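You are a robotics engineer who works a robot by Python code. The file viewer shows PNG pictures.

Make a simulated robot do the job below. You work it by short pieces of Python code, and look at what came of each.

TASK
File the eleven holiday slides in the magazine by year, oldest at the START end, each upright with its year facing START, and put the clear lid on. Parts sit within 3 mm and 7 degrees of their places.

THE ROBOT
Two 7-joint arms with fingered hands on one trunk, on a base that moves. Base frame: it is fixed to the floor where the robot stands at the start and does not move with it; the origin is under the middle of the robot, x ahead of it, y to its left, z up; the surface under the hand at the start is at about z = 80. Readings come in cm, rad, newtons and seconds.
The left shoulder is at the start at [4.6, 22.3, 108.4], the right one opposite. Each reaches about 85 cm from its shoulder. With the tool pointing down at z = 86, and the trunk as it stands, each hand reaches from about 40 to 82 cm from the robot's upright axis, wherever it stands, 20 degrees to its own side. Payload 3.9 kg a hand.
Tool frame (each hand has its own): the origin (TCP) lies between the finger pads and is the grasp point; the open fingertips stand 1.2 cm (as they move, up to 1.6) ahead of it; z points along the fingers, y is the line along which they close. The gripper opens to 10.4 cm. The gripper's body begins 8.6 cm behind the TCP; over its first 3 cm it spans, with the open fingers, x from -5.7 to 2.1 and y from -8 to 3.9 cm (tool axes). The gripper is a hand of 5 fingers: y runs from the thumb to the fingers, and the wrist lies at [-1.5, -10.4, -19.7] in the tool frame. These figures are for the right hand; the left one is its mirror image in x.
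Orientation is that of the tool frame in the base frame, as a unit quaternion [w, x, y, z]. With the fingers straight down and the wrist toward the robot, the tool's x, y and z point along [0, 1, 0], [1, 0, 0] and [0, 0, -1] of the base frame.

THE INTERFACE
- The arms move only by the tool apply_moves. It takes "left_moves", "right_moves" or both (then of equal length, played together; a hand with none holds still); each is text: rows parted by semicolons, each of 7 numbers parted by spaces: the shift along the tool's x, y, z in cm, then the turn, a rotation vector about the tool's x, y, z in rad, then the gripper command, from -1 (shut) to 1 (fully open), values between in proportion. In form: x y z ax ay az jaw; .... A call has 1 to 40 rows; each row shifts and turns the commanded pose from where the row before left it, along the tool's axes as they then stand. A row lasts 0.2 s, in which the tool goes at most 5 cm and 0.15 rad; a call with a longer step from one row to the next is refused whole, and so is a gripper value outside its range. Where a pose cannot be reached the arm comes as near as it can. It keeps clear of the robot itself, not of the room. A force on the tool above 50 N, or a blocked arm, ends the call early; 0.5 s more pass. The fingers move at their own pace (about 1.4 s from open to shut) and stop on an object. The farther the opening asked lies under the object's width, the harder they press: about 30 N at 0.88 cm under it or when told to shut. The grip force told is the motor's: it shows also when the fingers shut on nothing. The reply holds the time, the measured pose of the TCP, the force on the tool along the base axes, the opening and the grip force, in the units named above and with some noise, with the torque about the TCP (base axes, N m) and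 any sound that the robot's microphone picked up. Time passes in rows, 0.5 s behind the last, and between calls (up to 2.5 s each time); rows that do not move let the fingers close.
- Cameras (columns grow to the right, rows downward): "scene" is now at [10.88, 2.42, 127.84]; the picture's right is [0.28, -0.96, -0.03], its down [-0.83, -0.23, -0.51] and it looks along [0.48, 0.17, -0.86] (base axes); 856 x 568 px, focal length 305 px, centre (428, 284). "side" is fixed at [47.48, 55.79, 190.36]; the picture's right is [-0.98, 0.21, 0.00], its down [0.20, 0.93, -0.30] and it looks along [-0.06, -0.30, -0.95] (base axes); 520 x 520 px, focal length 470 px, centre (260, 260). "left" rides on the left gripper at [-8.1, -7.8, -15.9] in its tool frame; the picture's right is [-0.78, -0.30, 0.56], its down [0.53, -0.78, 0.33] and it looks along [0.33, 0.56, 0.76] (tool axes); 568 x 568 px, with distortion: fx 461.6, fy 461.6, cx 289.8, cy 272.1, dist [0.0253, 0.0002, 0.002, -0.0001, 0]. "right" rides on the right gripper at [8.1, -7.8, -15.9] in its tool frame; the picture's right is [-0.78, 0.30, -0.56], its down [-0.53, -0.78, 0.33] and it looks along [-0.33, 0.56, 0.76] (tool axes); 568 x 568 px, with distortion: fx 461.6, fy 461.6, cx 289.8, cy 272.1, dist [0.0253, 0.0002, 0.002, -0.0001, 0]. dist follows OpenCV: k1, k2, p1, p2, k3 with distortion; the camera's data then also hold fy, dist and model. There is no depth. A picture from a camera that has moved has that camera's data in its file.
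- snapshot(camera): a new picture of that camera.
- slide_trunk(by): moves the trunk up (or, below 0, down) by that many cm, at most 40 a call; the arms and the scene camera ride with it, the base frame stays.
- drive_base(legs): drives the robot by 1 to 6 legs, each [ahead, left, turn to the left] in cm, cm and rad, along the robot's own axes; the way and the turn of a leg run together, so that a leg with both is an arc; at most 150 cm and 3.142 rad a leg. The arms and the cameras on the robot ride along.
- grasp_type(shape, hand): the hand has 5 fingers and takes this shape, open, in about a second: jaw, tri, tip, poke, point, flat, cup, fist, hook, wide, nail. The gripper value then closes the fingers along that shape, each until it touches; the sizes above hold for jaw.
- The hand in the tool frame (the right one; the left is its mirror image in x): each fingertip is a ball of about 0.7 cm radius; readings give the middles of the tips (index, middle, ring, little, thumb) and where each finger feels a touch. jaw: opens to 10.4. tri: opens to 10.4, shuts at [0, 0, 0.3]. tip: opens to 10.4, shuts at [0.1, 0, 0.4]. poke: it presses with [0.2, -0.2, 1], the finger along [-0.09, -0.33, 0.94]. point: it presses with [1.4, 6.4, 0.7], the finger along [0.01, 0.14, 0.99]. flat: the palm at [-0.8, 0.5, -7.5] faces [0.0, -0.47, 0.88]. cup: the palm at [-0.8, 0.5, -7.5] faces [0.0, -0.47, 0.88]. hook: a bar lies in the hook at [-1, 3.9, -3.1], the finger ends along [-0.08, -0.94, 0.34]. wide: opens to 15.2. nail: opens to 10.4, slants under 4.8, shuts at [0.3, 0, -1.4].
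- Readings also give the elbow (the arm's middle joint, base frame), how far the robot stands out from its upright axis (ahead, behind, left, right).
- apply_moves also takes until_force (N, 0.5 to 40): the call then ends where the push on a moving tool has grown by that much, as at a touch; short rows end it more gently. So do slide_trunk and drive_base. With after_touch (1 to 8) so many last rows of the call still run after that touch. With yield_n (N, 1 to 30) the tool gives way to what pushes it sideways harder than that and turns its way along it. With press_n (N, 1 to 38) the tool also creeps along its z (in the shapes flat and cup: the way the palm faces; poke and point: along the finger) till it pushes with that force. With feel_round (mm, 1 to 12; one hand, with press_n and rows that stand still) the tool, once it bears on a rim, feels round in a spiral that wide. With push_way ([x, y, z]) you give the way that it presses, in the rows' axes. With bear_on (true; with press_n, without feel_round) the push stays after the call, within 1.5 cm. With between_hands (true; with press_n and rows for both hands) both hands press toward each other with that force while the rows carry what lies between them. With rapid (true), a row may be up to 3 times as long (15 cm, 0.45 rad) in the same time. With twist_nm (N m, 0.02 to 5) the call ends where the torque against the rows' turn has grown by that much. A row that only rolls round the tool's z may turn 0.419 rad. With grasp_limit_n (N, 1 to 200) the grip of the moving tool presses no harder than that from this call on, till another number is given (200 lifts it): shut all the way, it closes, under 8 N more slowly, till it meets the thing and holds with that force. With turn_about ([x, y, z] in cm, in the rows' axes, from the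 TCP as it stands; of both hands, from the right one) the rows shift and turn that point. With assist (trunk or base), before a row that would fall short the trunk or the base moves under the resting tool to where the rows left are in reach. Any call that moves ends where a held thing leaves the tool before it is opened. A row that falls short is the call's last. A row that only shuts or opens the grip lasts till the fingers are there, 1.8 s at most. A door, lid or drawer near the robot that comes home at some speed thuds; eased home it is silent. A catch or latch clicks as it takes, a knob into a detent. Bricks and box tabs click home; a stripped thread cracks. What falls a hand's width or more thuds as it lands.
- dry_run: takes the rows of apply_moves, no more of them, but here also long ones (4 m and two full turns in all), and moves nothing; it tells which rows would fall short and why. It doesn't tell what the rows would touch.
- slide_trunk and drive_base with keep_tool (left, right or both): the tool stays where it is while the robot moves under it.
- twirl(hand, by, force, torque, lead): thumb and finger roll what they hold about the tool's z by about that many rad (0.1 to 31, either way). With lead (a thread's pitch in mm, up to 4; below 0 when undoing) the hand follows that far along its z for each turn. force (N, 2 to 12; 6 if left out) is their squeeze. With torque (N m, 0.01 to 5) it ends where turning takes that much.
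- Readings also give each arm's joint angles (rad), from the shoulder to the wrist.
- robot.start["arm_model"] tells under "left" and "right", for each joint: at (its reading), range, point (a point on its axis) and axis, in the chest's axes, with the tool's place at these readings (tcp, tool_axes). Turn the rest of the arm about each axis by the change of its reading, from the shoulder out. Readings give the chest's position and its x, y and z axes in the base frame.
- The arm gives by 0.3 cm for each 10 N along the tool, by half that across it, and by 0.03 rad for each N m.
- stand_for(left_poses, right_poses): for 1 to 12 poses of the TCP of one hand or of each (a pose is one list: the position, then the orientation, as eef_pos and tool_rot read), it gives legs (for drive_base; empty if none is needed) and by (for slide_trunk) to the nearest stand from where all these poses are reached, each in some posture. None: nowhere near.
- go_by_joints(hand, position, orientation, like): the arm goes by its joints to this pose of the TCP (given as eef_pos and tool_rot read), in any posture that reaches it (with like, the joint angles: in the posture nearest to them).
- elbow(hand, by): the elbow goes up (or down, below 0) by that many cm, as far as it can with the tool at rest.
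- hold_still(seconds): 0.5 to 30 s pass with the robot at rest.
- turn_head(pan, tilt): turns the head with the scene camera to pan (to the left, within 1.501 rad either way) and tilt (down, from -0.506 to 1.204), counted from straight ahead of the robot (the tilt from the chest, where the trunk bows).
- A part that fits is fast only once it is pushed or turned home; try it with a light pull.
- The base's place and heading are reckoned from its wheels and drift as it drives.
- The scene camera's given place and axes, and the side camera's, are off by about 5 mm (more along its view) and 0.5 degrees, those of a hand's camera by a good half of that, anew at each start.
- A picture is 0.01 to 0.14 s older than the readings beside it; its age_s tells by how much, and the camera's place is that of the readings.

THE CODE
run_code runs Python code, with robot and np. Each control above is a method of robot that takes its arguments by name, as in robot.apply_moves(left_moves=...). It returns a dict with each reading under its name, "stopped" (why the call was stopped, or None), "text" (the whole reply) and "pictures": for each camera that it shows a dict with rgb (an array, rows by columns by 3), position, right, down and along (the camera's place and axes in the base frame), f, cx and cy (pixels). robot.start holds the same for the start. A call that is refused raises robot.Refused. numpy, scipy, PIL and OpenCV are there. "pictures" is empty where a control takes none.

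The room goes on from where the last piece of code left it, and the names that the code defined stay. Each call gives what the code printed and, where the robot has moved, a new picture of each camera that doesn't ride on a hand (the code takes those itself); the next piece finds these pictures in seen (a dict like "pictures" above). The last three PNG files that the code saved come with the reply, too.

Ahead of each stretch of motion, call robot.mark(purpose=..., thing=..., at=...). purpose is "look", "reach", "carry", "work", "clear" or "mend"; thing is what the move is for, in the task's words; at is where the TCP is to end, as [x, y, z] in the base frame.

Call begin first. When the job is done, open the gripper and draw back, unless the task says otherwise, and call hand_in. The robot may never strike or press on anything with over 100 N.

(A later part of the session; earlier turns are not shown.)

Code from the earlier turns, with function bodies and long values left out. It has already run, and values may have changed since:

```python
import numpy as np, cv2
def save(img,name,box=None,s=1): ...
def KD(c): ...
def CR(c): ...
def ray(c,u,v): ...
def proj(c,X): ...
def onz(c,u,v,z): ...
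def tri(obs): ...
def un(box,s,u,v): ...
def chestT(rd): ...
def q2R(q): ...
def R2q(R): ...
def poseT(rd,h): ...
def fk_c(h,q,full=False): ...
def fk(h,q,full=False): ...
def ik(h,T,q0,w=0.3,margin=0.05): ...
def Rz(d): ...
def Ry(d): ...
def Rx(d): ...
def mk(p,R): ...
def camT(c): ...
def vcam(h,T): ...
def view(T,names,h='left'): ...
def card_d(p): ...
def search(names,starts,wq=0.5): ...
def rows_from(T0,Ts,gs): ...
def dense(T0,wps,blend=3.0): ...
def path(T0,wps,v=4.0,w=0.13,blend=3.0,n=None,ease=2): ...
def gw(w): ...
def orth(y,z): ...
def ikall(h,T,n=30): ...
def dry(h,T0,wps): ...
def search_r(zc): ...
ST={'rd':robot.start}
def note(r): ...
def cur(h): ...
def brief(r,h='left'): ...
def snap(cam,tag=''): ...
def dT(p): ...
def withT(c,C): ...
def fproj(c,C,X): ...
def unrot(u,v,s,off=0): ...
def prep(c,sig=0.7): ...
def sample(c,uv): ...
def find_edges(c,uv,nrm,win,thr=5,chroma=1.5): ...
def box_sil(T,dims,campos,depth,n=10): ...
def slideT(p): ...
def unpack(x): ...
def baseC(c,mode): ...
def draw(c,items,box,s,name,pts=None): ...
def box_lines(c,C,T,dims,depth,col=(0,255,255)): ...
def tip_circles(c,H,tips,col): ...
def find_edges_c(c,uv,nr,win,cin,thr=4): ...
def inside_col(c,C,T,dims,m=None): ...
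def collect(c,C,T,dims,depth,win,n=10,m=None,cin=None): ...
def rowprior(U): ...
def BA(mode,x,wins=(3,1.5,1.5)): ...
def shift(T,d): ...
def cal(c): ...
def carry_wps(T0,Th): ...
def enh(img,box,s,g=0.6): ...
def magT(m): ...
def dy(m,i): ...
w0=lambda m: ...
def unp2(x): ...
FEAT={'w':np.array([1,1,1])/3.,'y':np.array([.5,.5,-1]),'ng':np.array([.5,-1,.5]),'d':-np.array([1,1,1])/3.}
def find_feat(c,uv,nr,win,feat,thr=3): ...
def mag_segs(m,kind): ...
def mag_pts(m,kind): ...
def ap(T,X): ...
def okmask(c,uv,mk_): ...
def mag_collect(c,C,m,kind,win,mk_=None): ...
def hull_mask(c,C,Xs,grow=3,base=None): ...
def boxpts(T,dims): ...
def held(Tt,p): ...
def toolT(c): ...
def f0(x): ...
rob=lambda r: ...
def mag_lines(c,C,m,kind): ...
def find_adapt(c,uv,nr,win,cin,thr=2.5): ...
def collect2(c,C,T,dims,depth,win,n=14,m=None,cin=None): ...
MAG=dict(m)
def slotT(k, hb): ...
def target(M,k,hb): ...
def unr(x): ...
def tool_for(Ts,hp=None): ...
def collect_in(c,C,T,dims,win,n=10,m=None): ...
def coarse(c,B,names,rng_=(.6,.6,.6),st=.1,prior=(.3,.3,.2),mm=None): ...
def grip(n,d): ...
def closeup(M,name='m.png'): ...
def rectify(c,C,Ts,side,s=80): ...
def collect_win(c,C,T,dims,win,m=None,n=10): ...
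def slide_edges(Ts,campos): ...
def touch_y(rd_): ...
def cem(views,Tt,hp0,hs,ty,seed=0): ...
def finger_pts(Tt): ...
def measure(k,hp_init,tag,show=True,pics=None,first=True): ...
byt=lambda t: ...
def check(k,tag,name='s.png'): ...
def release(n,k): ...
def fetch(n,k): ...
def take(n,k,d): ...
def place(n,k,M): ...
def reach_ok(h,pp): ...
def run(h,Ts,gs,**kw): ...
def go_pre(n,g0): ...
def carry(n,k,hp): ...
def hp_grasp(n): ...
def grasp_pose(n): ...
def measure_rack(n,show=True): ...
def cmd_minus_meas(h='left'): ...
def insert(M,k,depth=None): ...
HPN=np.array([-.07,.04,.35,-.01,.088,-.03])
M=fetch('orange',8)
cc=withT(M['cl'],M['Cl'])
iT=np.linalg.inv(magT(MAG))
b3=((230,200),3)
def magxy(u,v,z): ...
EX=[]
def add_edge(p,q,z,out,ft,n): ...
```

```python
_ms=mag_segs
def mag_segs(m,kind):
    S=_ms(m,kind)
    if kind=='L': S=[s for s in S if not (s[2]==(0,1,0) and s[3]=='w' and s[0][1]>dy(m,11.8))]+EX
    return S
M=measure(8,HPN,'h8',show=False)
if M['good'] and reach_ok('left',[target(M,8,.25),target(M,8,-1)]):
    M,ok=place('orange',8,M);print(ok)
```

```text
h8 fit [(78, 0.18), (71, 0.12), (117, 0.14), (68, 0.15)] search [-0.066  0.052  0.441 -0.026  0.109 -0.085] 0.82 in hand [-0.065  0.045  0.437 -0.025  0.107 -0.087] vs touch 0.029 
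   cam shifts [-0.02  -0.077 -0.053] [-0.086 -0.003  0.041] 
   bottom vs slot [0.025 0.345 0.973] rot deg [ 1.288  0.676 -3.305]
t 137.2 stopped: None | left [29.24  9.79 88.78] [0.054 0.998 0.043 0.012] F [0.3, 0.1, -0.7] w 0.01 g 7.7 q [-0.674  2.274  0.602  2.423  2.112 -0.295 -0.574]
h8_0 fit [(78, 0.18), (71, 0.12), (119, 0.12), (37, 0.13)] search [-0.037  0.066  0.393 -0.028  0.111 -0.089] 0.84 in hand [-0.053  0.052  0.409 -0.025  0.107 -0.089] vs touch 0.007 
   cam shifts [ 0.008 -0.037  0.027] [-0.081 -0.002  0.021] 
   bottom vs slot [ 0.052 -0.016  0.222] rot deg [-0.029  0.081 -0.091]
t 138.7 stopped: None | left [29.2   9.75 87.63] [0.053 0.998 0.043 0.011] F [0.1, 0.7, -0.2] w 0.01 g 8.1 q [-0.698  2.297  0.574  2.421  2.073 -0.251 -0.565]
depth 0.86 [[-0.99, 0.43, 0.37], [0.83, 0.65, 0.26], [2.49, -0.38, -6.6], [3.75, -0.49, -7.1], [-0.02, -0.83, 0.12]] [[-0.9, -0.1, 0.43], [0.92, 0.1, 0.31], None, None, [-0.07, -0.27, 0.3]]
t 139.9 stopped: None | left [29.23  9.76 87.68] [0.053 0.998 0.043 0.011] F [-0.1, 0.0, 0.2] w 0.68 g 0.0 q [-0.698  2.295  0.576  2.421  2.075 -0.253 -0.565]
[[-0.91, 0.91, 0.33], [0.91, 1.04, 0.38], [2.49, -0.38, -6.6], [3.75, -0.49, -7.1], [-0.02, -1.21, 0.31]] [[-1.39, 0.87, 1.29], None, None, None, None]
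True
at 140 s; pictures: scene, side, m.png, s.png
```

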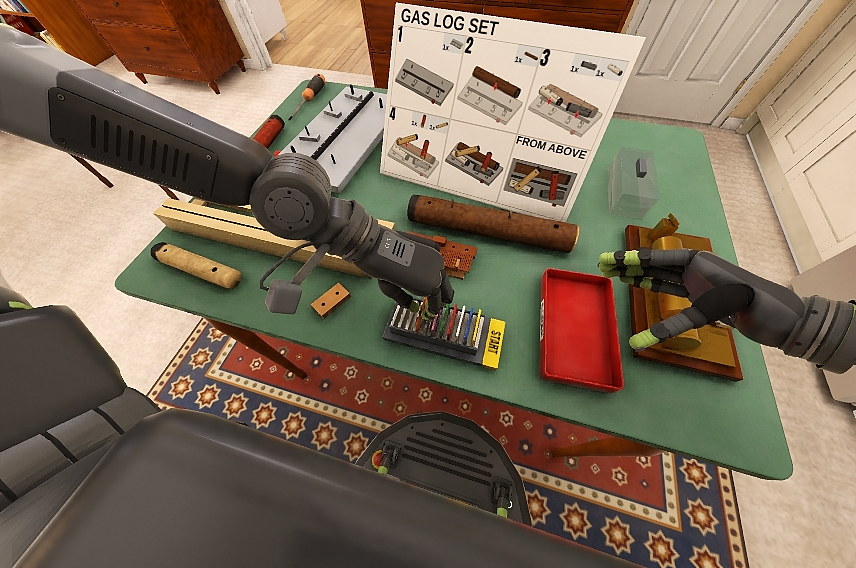

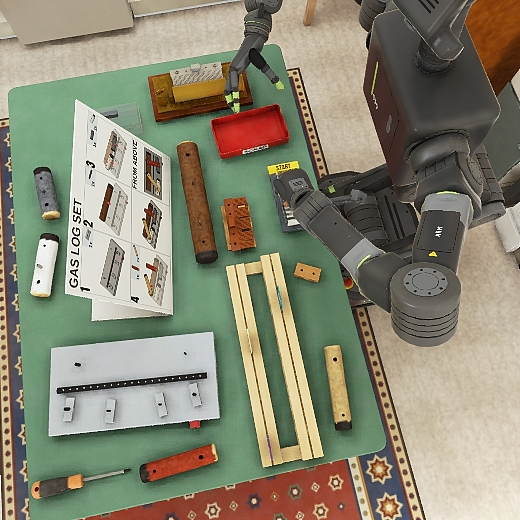

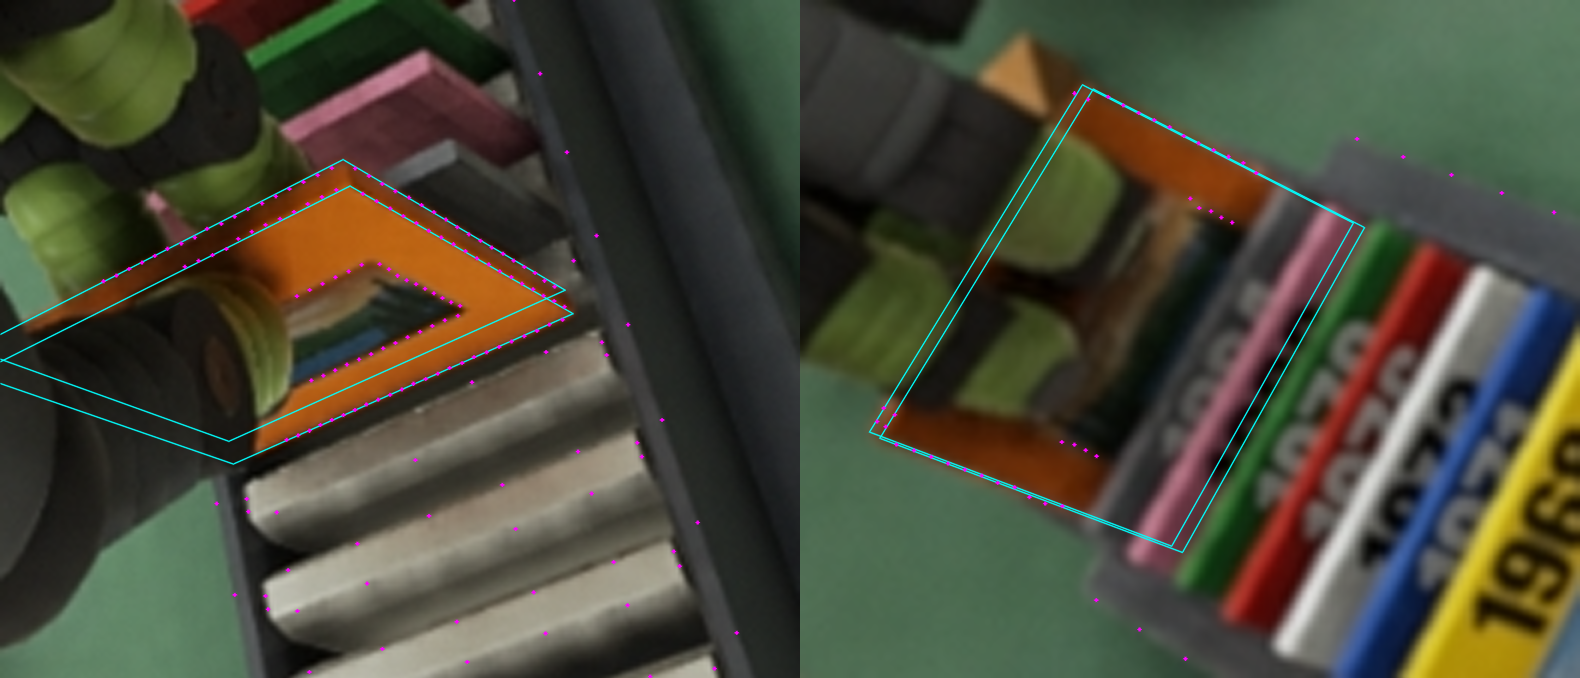

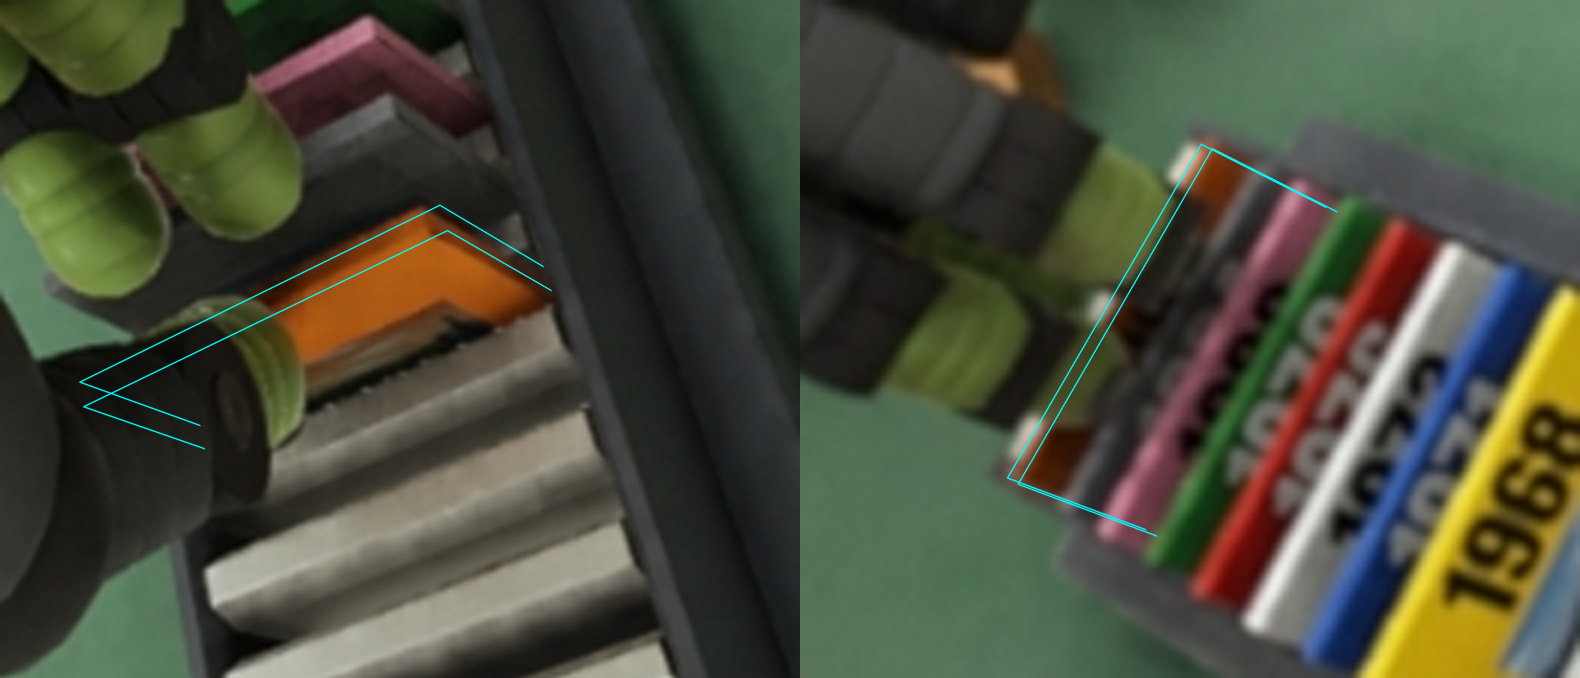

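```python
HPN=np.array([-.07,.04,.31,-.012,.085,-.04]);OFFM=np.array([.05,.1,-.05])
M=fetch('teal',9)
```

```text
t 143.9 stopped: None | left [38.18 33.1  91.17] [0.025 0.695 0.717 0.035] F [-0.3, 0.6, -0.1] w 2.36 g 0.1 q [ 0.084  2.129 -0.195  2.435  0.911 -0.658  1.407]
rows 16 lowest over near row None
teal shift [ 0.075  0.05  -0.   ] score 0.84 next 0.71 to go [ 0.08  -0.164 -2.669] tool-cmd [0.07  0.314 0.039] age 0.094
t 147.2 stopped: None | left [38.13 32.99 88.56] [0.025 0.695 0.717 0.035] F [-0.2, 0.6, -0.4] w 0.11 g 7.8 q [ 0.     2.019 -0.171  2.438  0.789 -0.733  1.433]
[[-0.95, 0.52, 0.35], [0.92, 0.54, 0.39], [2.52, -0.7, -6.36], [3.63, -0.81, -6.72], [-0.05, -0.88, 0.32]] [[-0.91, 0.01, 0.28], [0.88, -0.04, 0.29], None, None, [-0.02, -0.28, 0.27]]
t 152.0 stopped: None | left [29.34 11.19 89.4 ] [0.041 0.999 0.022 0.007] F [-1.2, 0.4, 0.7] w 0.11 g 7.7 q [-0.66   2.215  0.627  2.396  2.215 -0.419 -0.71 ]
rows 20 low over near row [84.8 86.5 89.2 90.8 91.  91.1 91.2 91.3 91.3 91.2] [[-0.95, 0.52, 0.35], [0.92, 0.54, 0.39], [2.5, -0.5, -6.64], [3.65, -0.61, -6.92], [-0.05, -0.88, 0.32]] [[-0.91, -0.02, 0.28], [0.88, 0.03, 0.35], None, None, [0.05, -0.26, 0.3]]
h9 fit [(66, 0.18), (72, 0.16), (121, 0.16), (51, 0.27)] search [-0.058 -0.003  0.326 -0.049  0.08  -0.035] 0.79 in hand [-0.07   0.008  0.346 -0.047  0.077 -0.031] vs touch 0.008 
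   cam shifts [-0.022 -0.009 -0.072] [-0.05  -0.018  0.03 ] 
   bottom vs slot [-0.146  0.13   0.839] rot deg [-0.525  1.867  0.554]
good True
at 152 s; pictures: scene, side, r.png, m.png
```

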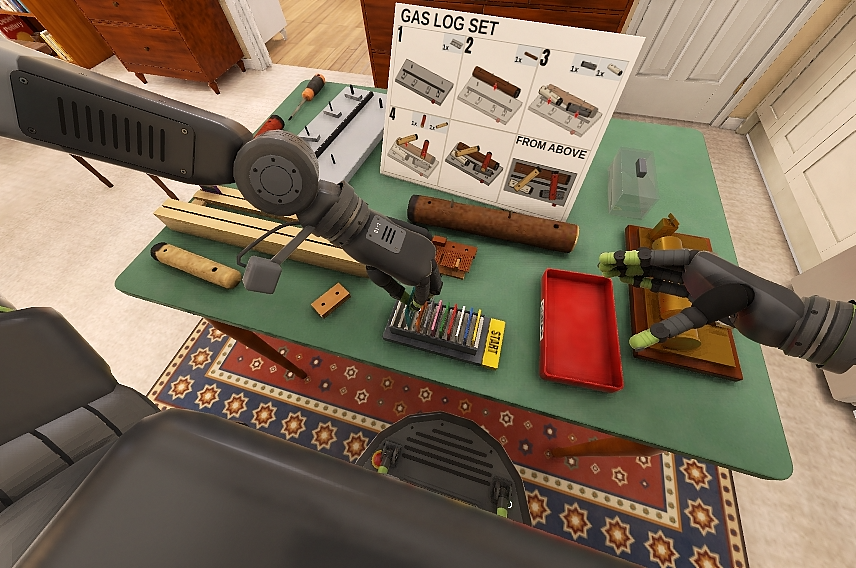

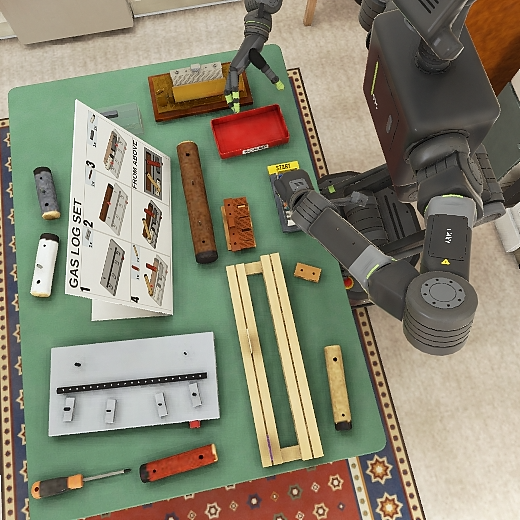

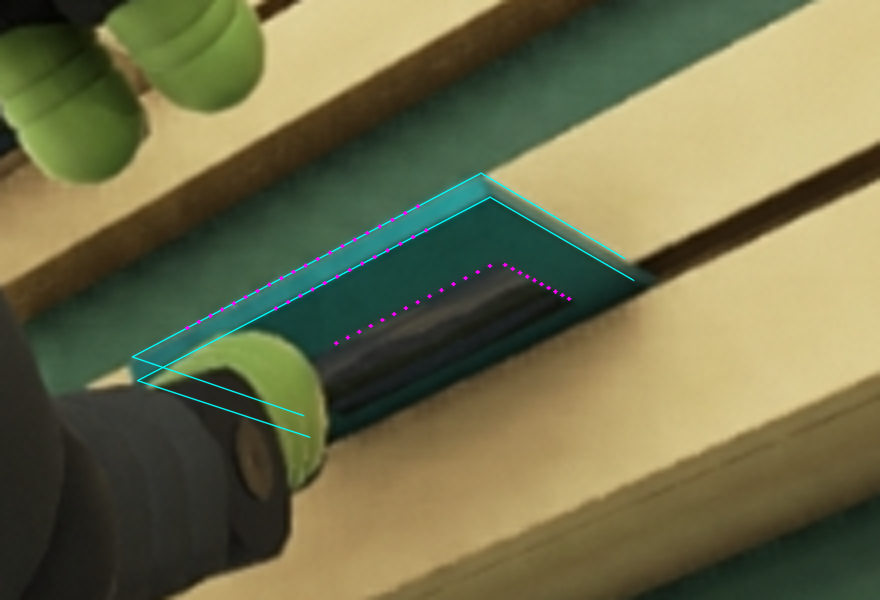

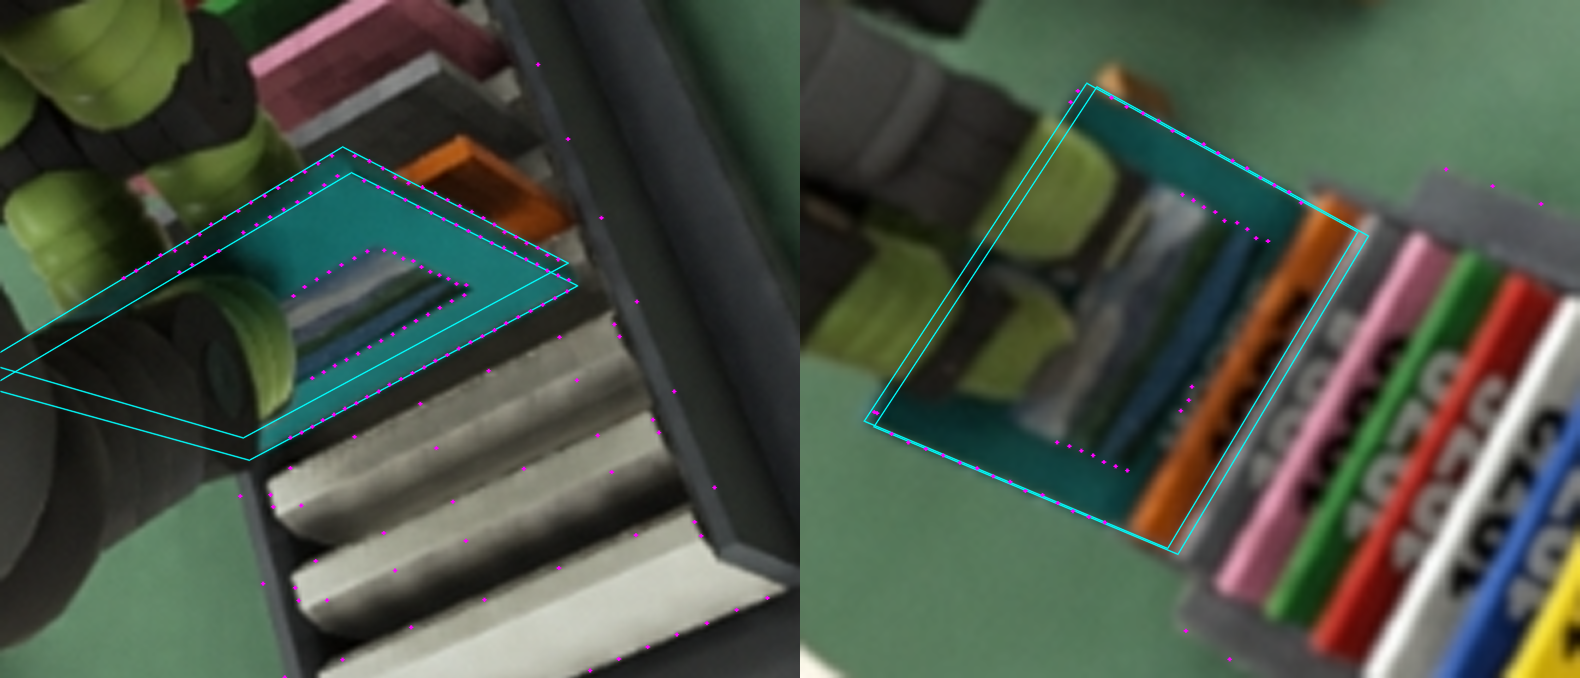

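```python
def insert(M,k,depth=None):
    Fp=ap(np.linalg.inv(held(np.eye(4),M['hp'])),np.array([[-1.39,.9,1.29],[1.2,1.1,1.25]]))
    if depth is None: depth=float(np.clip(MAG['dep']+Fp[:,2].min()-.2,.75,1.0))
    Te=target(M,k,-depth);h=M['bot'][2]
    hs_=np.linspace(h,-depth,max(3,int(np.ceil((h+depth)/.3)))+1)[1:]
    Ts_=[shift(Te,[0,0,a+depth]) for a in hs_]
    if h>.2: Ts_=[shift(Te,[0,0,max(h-.12,.2)+depth])]+Ts_
    assert reach_ok('left',Ts_)
    r=run('left',Ts_,-1,until_force=2.5);brief(r);print('depth',round(depth,2),r['left_fingertips'],r.get('left_touch'));return r
assert reach_ok('left',[target(M,9,.25),target(M,9,-1)])
M,ok=place('teal',9,M);print(ok)
HPN=np.array([-.07,.04,.31,-.015,.085,-.04])
if ok: M=fetch('cream',10)
```

```text
t 153.1 stopped: None | left [29.38 10.94 88.95] [0.037 0.999 0.016 0.024] F [-0.6, -0.6, -0.1] w 0.11 g 8.1 q [-0.649  2.25   0.593  2.416  2.157 -0.361 -0.682]
h9_0 fit [(59, 0.15), (71, 0.14), (121, 0.14), (41, 0.19)] search [-0.046 -0.007  0.387 -0.05   0.087 -0.026] 0.83 in hand [-0.052 -0.003  0.383 -0.049  0.084 -0.026] vs touch 0.035 
   cam shifts [ 0.04   0.042 -0.028] [-0.066 -0.017  0.031] 
   bottom vs slot [0.02  0.086 0.335] rot deg [0.512 0.072 0.316]
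t 154.5 stopped: None | left [29.28 10.85 87.71] [0.041 0.999 0.012 0.024] F [0.0, -0.5, -0.5] w 0.11 g 8.0 q [-0.686  2.257  0.581  2.414  2.128 -0.326 -0.693]
depth 0.75 [[-0.95, 0.52, 0.35], [0.92, 0.54, 0.39], [2.5, -0.5, -6.64], [3.65, -0.61, -6.92], [-0.01, -0.83, 0.27]] [[-0.95, -0.02, 0.24], [0.92, -0.04, 0.22], None, None, [0.02, -0.2, 0.21]]
t 156.0 stopped: None | left [29.29 10.85 87.74] [0.041 0.999 0.012 0.024] F [-0.3, 0.7, 0.0] w 0.89 g 0.0 q [-0.686  2.257  0.581  2.414  2.126 -0.326 -0.693]
[[-0.92, 1.1, 0.37], [0.97, 1.1, 0.4], [2.55, -0.66, -5.88], [3.65, -0.74, -6.33], [-0.11, -1.2, 0.39]] None
True
t 160.5 stopped: None | left [46.81 40.55 88.13] [0.026 0.696 0.717 0.038] F [0.2, 0.2, 0.4] w 2.39 g 0.1 q [-0.25   2.082 -0.042  2.028  1.04  -0.452  1.133]
rows 17 lowest over near row 94.27192568139446
cream shift [ 0.05   0.075 -0.   ] score 0.77 next 0.7 to go [-0.07  -0.085 -2.615] tool-cmd [ 0.22   0.235 -0.015] age 0.08
t 163.4 stopped: None | left [46.62 40.49 85.55] [0.026 0.696 0.717 0.038] F [0.3, -1.1, 0.7] w 0.0 g 8.3 q [-0.333  2.009  0.017  2.023  0.927 -0.487  1.176]
[[-0.96, 0.4, 0.46], [0.73, 0.54, 0.32], [2.46, -0.66, -6.12], [3.58, -0.77, -6.63], [0.02, -0.88, 0.29]] [[-0.78, -0.11, 0.5], [0.9, 0.06, 0.37], None, None, [0.01, -0.31, 0.34]]
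t 168.5 stopped: None | left [29.21 12.4  89.46] [0.041 0.999 0.022 0.008] F [-0.2, 0.3, -0.8] w 0.0 g 8.1 q [-0.625  2.185  0.576  2.398  2.251 -0.436 -0.78 ]
rows 21 low over near row [91.3 91.3 91.2 91.  90.7] [[-0.96, 0.4, 0.46], [0.97, 0.56, 0.38], [2.5, -0.39, -6.56], [3.72, -0.54, -7.15], [0.02, -0.85, 0.15]] [[-0.78, -0.11, 0.37], [1.02, -0.01, 0.29], None, None, [-0.01, -0.33, 0.31]]
h10 fit [(44, 0.22), (71, 0.15), (115, 0.12), (56, 0.29)] search [-0.097  0.074  0.202  0.004  0.108 -0.061] 0.77 in hand [-0.108  0.077  0.204  0.009  0.104 -0.058] vs touch 0.035 
   cam shifts [-0.009 -0.039 -0.02 ] [0.009 0.035 0.003] 
   bottom vs slot [0.129 0.327 0.64 ] rot deg [ 1.185 -1.443 -0.798]
good True
at 169 s; pictures: scene, side, s.png, r.png, m.png
```

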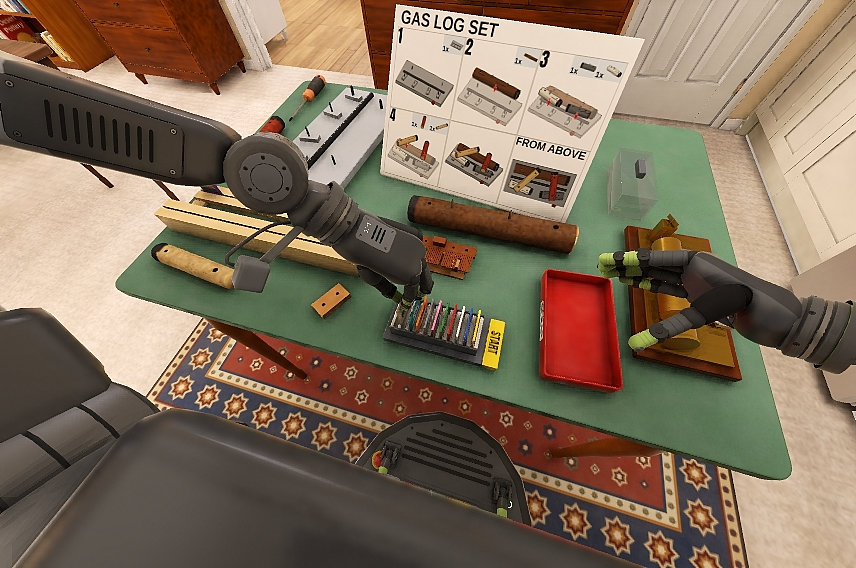

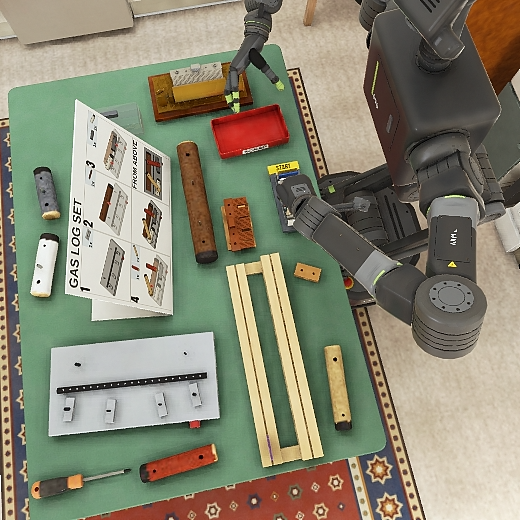

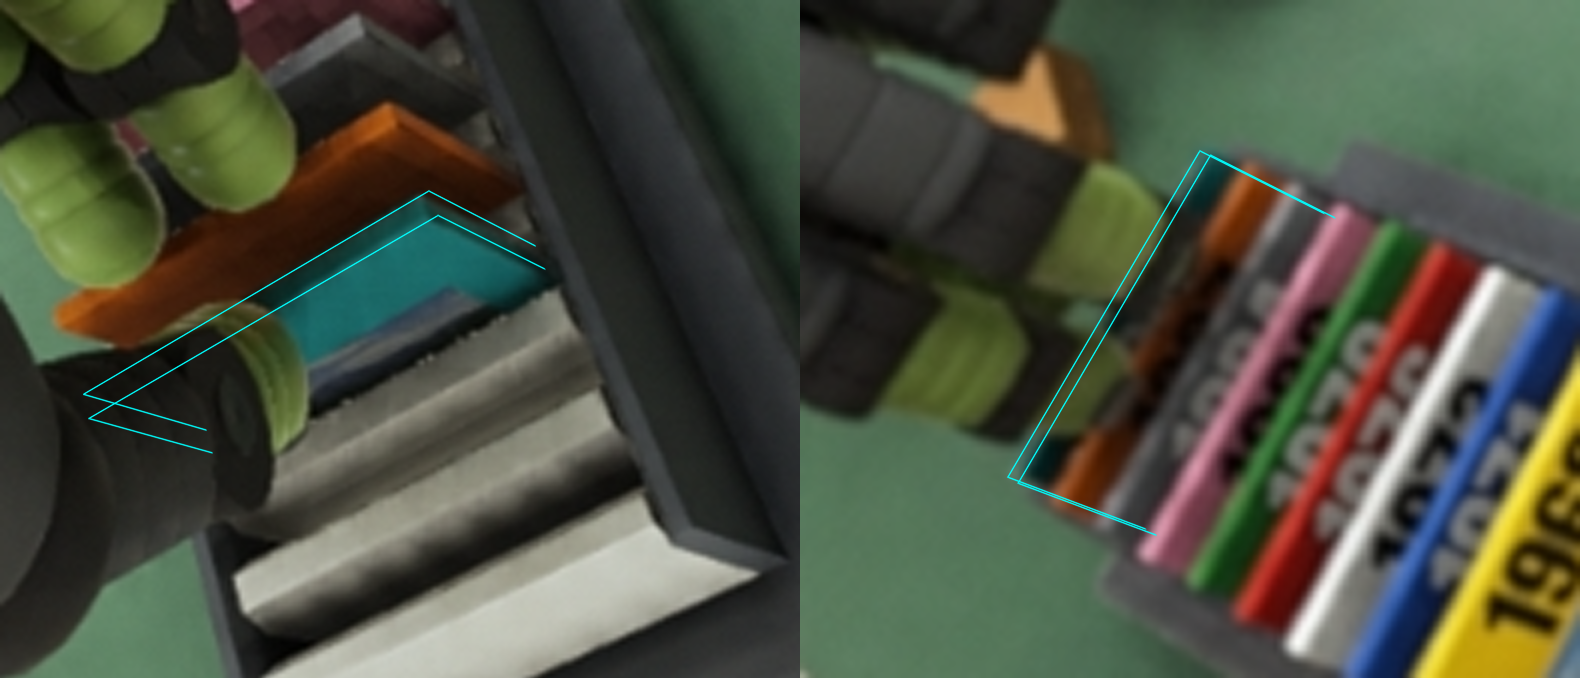

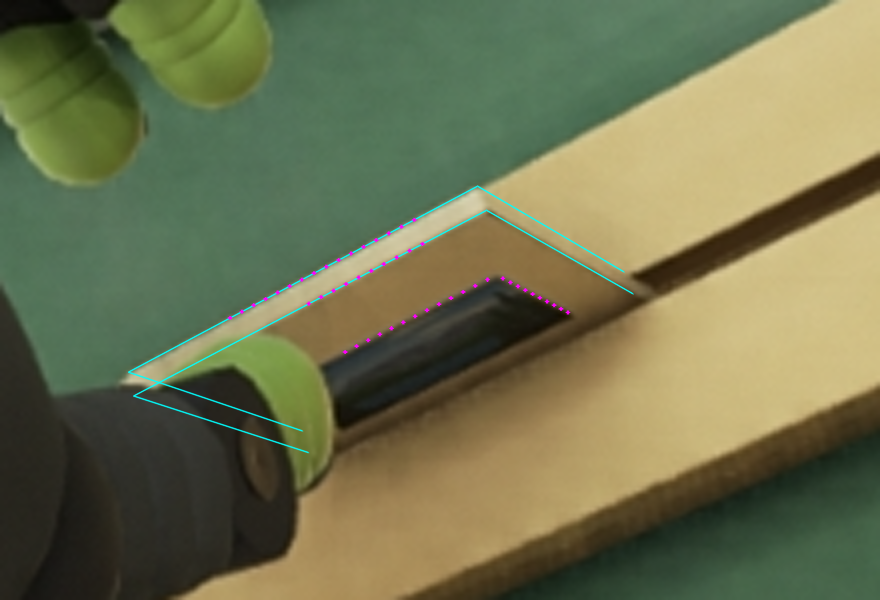

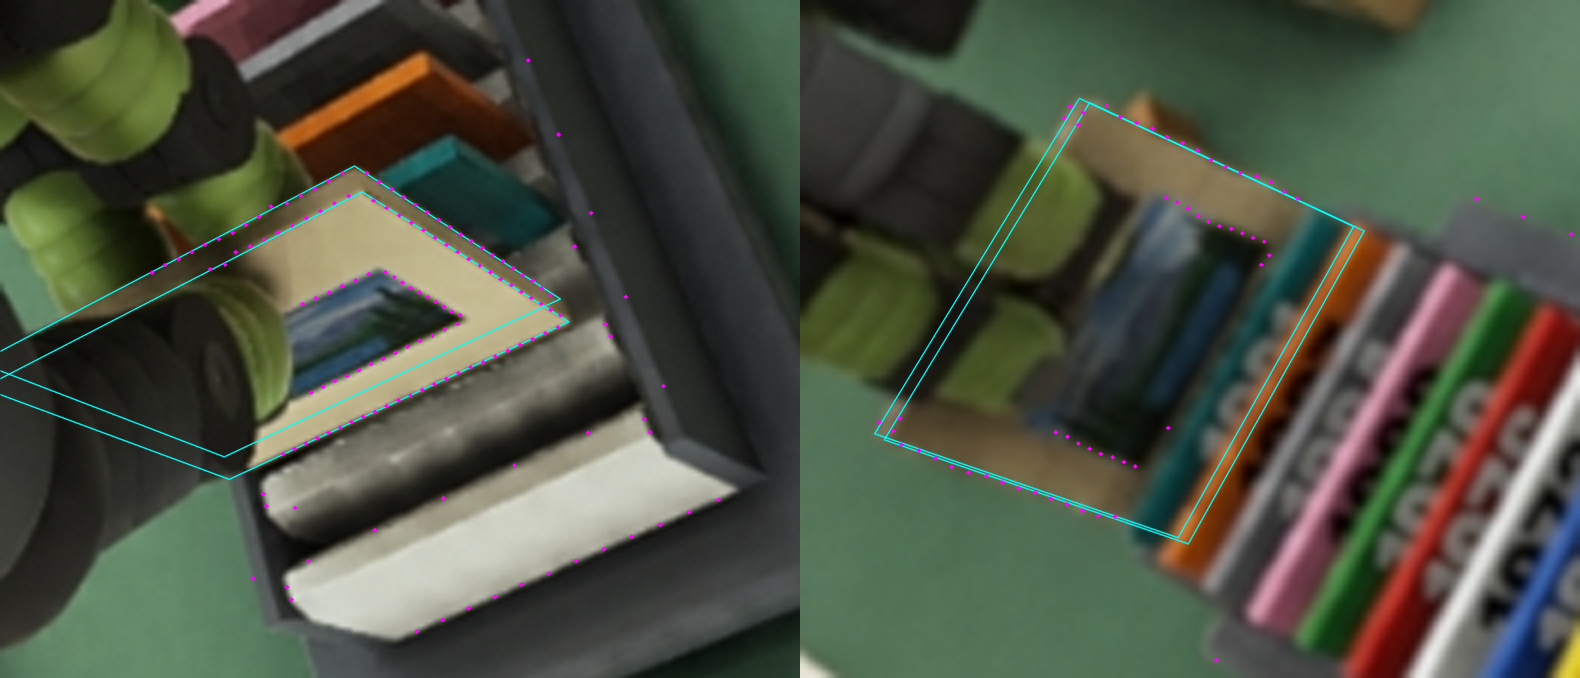

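```python
assert reach_ok('left',[target(M,10,.25),target(M,10,-1)])
M,ok=place('cream',10,M);print(ok)
HPN=np.array([-.07,.04,.35,-.01,.088,-.04]);OFFR=np.array([.2,.2,0.0])
if ok: M=fetch('purple',11)
```

```text
t 169.5 stopped: None | left [29.26 12.04 89.18] [ 0.049  0.998  0.028 -0.004] F [-0.3, -0.6, -0.1] w 0.0 g 7.3 q [-0.661  2.178  0.592  2.382  2.269 -0.435 -0.791]
h10_0 fit [(47, 0.2), (71, 0.12), (114, 0.13), (40, 0.37)] search [-0.068  0.065  0.227  0.014  0.114 -0.093] 0.78 in hand [-0.059  0.08   0.189  0.015  0.112 -0.094] vs touch -0.016 
   cam shifts [ 0.082  0.026 -0.05 ] [-0.013  0.031  0.006] 
   bottom vs slot [0.127 0.035 0.269] rot deg [ 0.772 -0.508 -2.174]
t 170.1 stopped: None | left [29.22 12.08 88.98] [ 0.059  0.997  0.049 -0.008] F [-0.6, -0.3, 0.0] w 0.0 g 7.9 q [-0.651  2.166  0.567  2.395  2.258 -0.403 -0.759]
h10_1 fit [(46, 0.27), (71, 0.14), (114, 0.1), (41, 0.45)] search [-0.052  0.076  0.189  0.011  0.115 -0.097] 0.78 in hand [-0.06   0.075  0.193  0.016  0.112 -0.096] vs touch 0.035 
   cam shifts [ 0.091  0.057 -0.035] [-0.002  0.031  0.001] 
   bottom vs slot [-0.001 -0.05   0.17 ] rot deg [-0.317  0.182 -0.078]
doubtful
False
at 170 s; pictures: scene, side, m.png
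```

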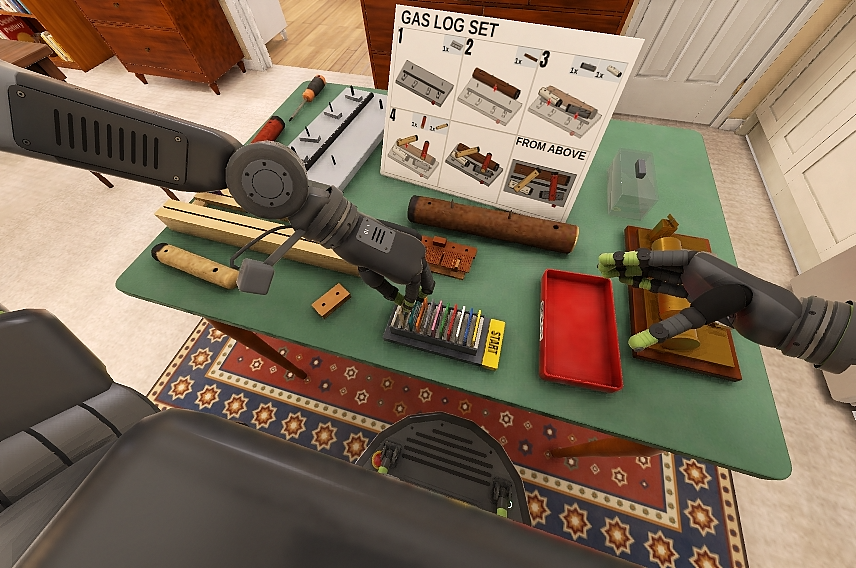

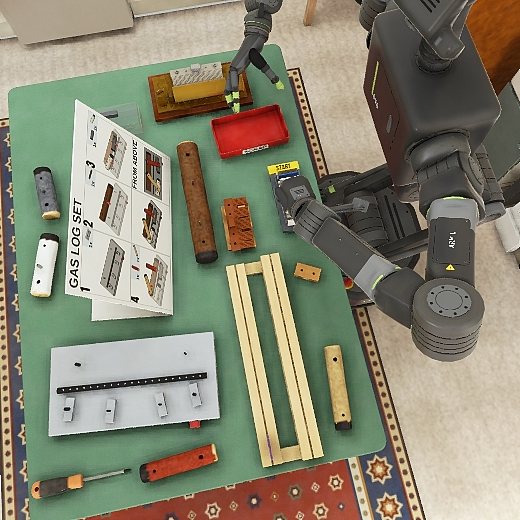

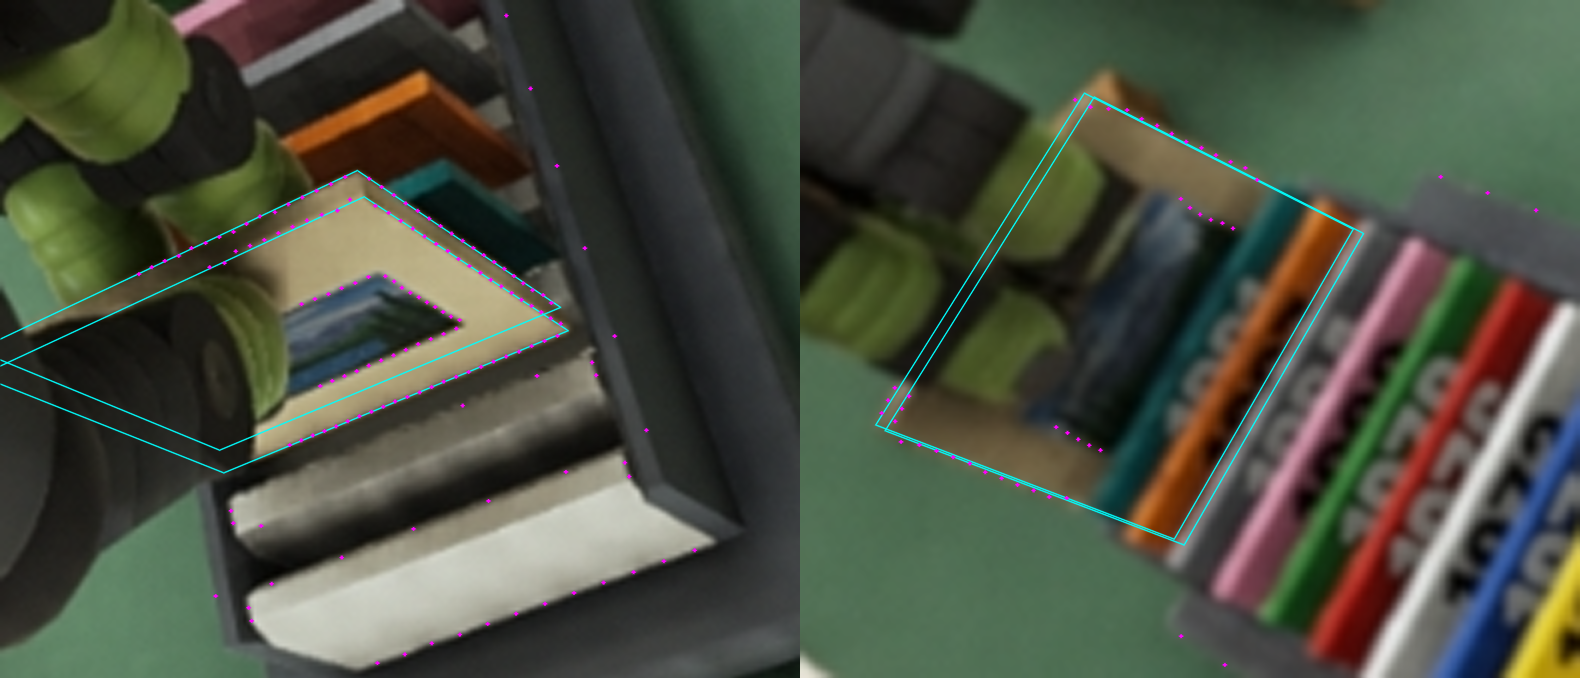

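```python
r=insert(M,10)
if not r['stopped']:
    release('cream',10)
    M=fetch('purple',11)
```

```text
t 171.2 stopped: None | left [29.24 12.31 87.87] [ 0.053  0.997  0.049 -0.006] F [-0.6, 0.0, 0.0] w 0.0 g 7.7 q [-0.672  2.187  0.539  2.398  2.218 -0.36  -0.749]
depth 1.0 [[-0.96, 0.4, 0.46], [0.97, 0.56, 0.38], [2.5, -0.39, -6.56], [3.72, -0.54, -7.15], [-0.01, -0.89, 0.29]] [[-0.82, -0.06, 0.43], [0.94, 0.1, 0.46], None, None, [-0.1, -0.33, 0.3]]
t 172.9 stopped: None | left [29.14 12.24 87.77] [ 0.053  0.997  0.049 -0.006] F [-0.7, 0.1, 0.3] w 0.95 g 0.1 q [-0.674  2.189  0.539  2.398  2.217 -0.358 -0.749]
[[-0.79, 1.26, 0.39], [0.81, 1.23, 0.39], [2.55, -0.8, -5.81], [3.75, -0.79, -6.52], [0.03, -1.27, 0.33]] None
t 178.0 stopped: None | left [46.94 63.42 88.15] [0.029 0.695 0.718 0.037] F [0.1, -0.2, 0.1] w 2.1 g 0.0 q [ 0.265  1.353  0.091  1.314  1.477 -1.026 -0.281]
rows 19 lowest over near row 94.26126336666782
purple shift [ 0.2  0.2 -0. ] score 0.76 next 0.69 to go [ 0.006 -0.141 -2.645] tool-cmd [0.194 0.341 0.045] age 0.094
t 180.5 stopped: None | left [46.76 63.43 85.42] [0.03  0.696 0.717 0.037] F [0.3, 0.3, 0.3] w 0.0 g 7.7 q [ 0.229  1.307  0.103  1.311  1.449 -0.993 -0.298]
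[[-0.9, 0.57, 0.45], [0.9, 0.64, 0.35], [2.48, -0.67, -6.0], [3.64, -0.75, -6.59], [0.04, -0.74, 0.35]] [[-0.91, 0.08, 0.37], [0.91, 0.16, 0.27], None, None, [0.01, -0.04, 0.45]]
t 186.0 stopped: None | left [29.32 13.51 89.48] [0.043 0.999 0.02  0.006] F [-0.4, 0.0, 0.6] w 0.0 g 7.6 q [ 0.745  0.969 -0.494  2.389  1.667 -1.384 -0.389]
rows 24 low over near row [91.5 91.5 91.4 91.2 90.8] [[-0.9, 0.57, 0.45], [0.9, 0.64, 0.35], [2.47, -0.43, -6.59], [3.68, -0.52, -7.04], [0.04, -0.74, 0.35]] [[-0.74, 0.09, 0.28], [0.84, 0.22, 0.27], None, None, [-0.02, -0.07, 0.38]]
h11 fit [(39, 0.15), (71, 0.14), (115, 0.14), (50, 0.27)] search [ 0.214  0.194  0.223 -0.021  0.114 -0.049] 0.72 in hand [ 0.148  0.158  0.346 -0.023  0.108 -0.048] vs touch 0.036 
   cam shifts [-0.05  -0.032  0.045] [ 0.028  0.021 -0.025] 
   bottom vs slot [0.111 0.087 0.812] rot deg [ 1.236  0.543 -0.573]
good True
at 186 s; pictures: scene, side, s.png, r.png, m.png
```

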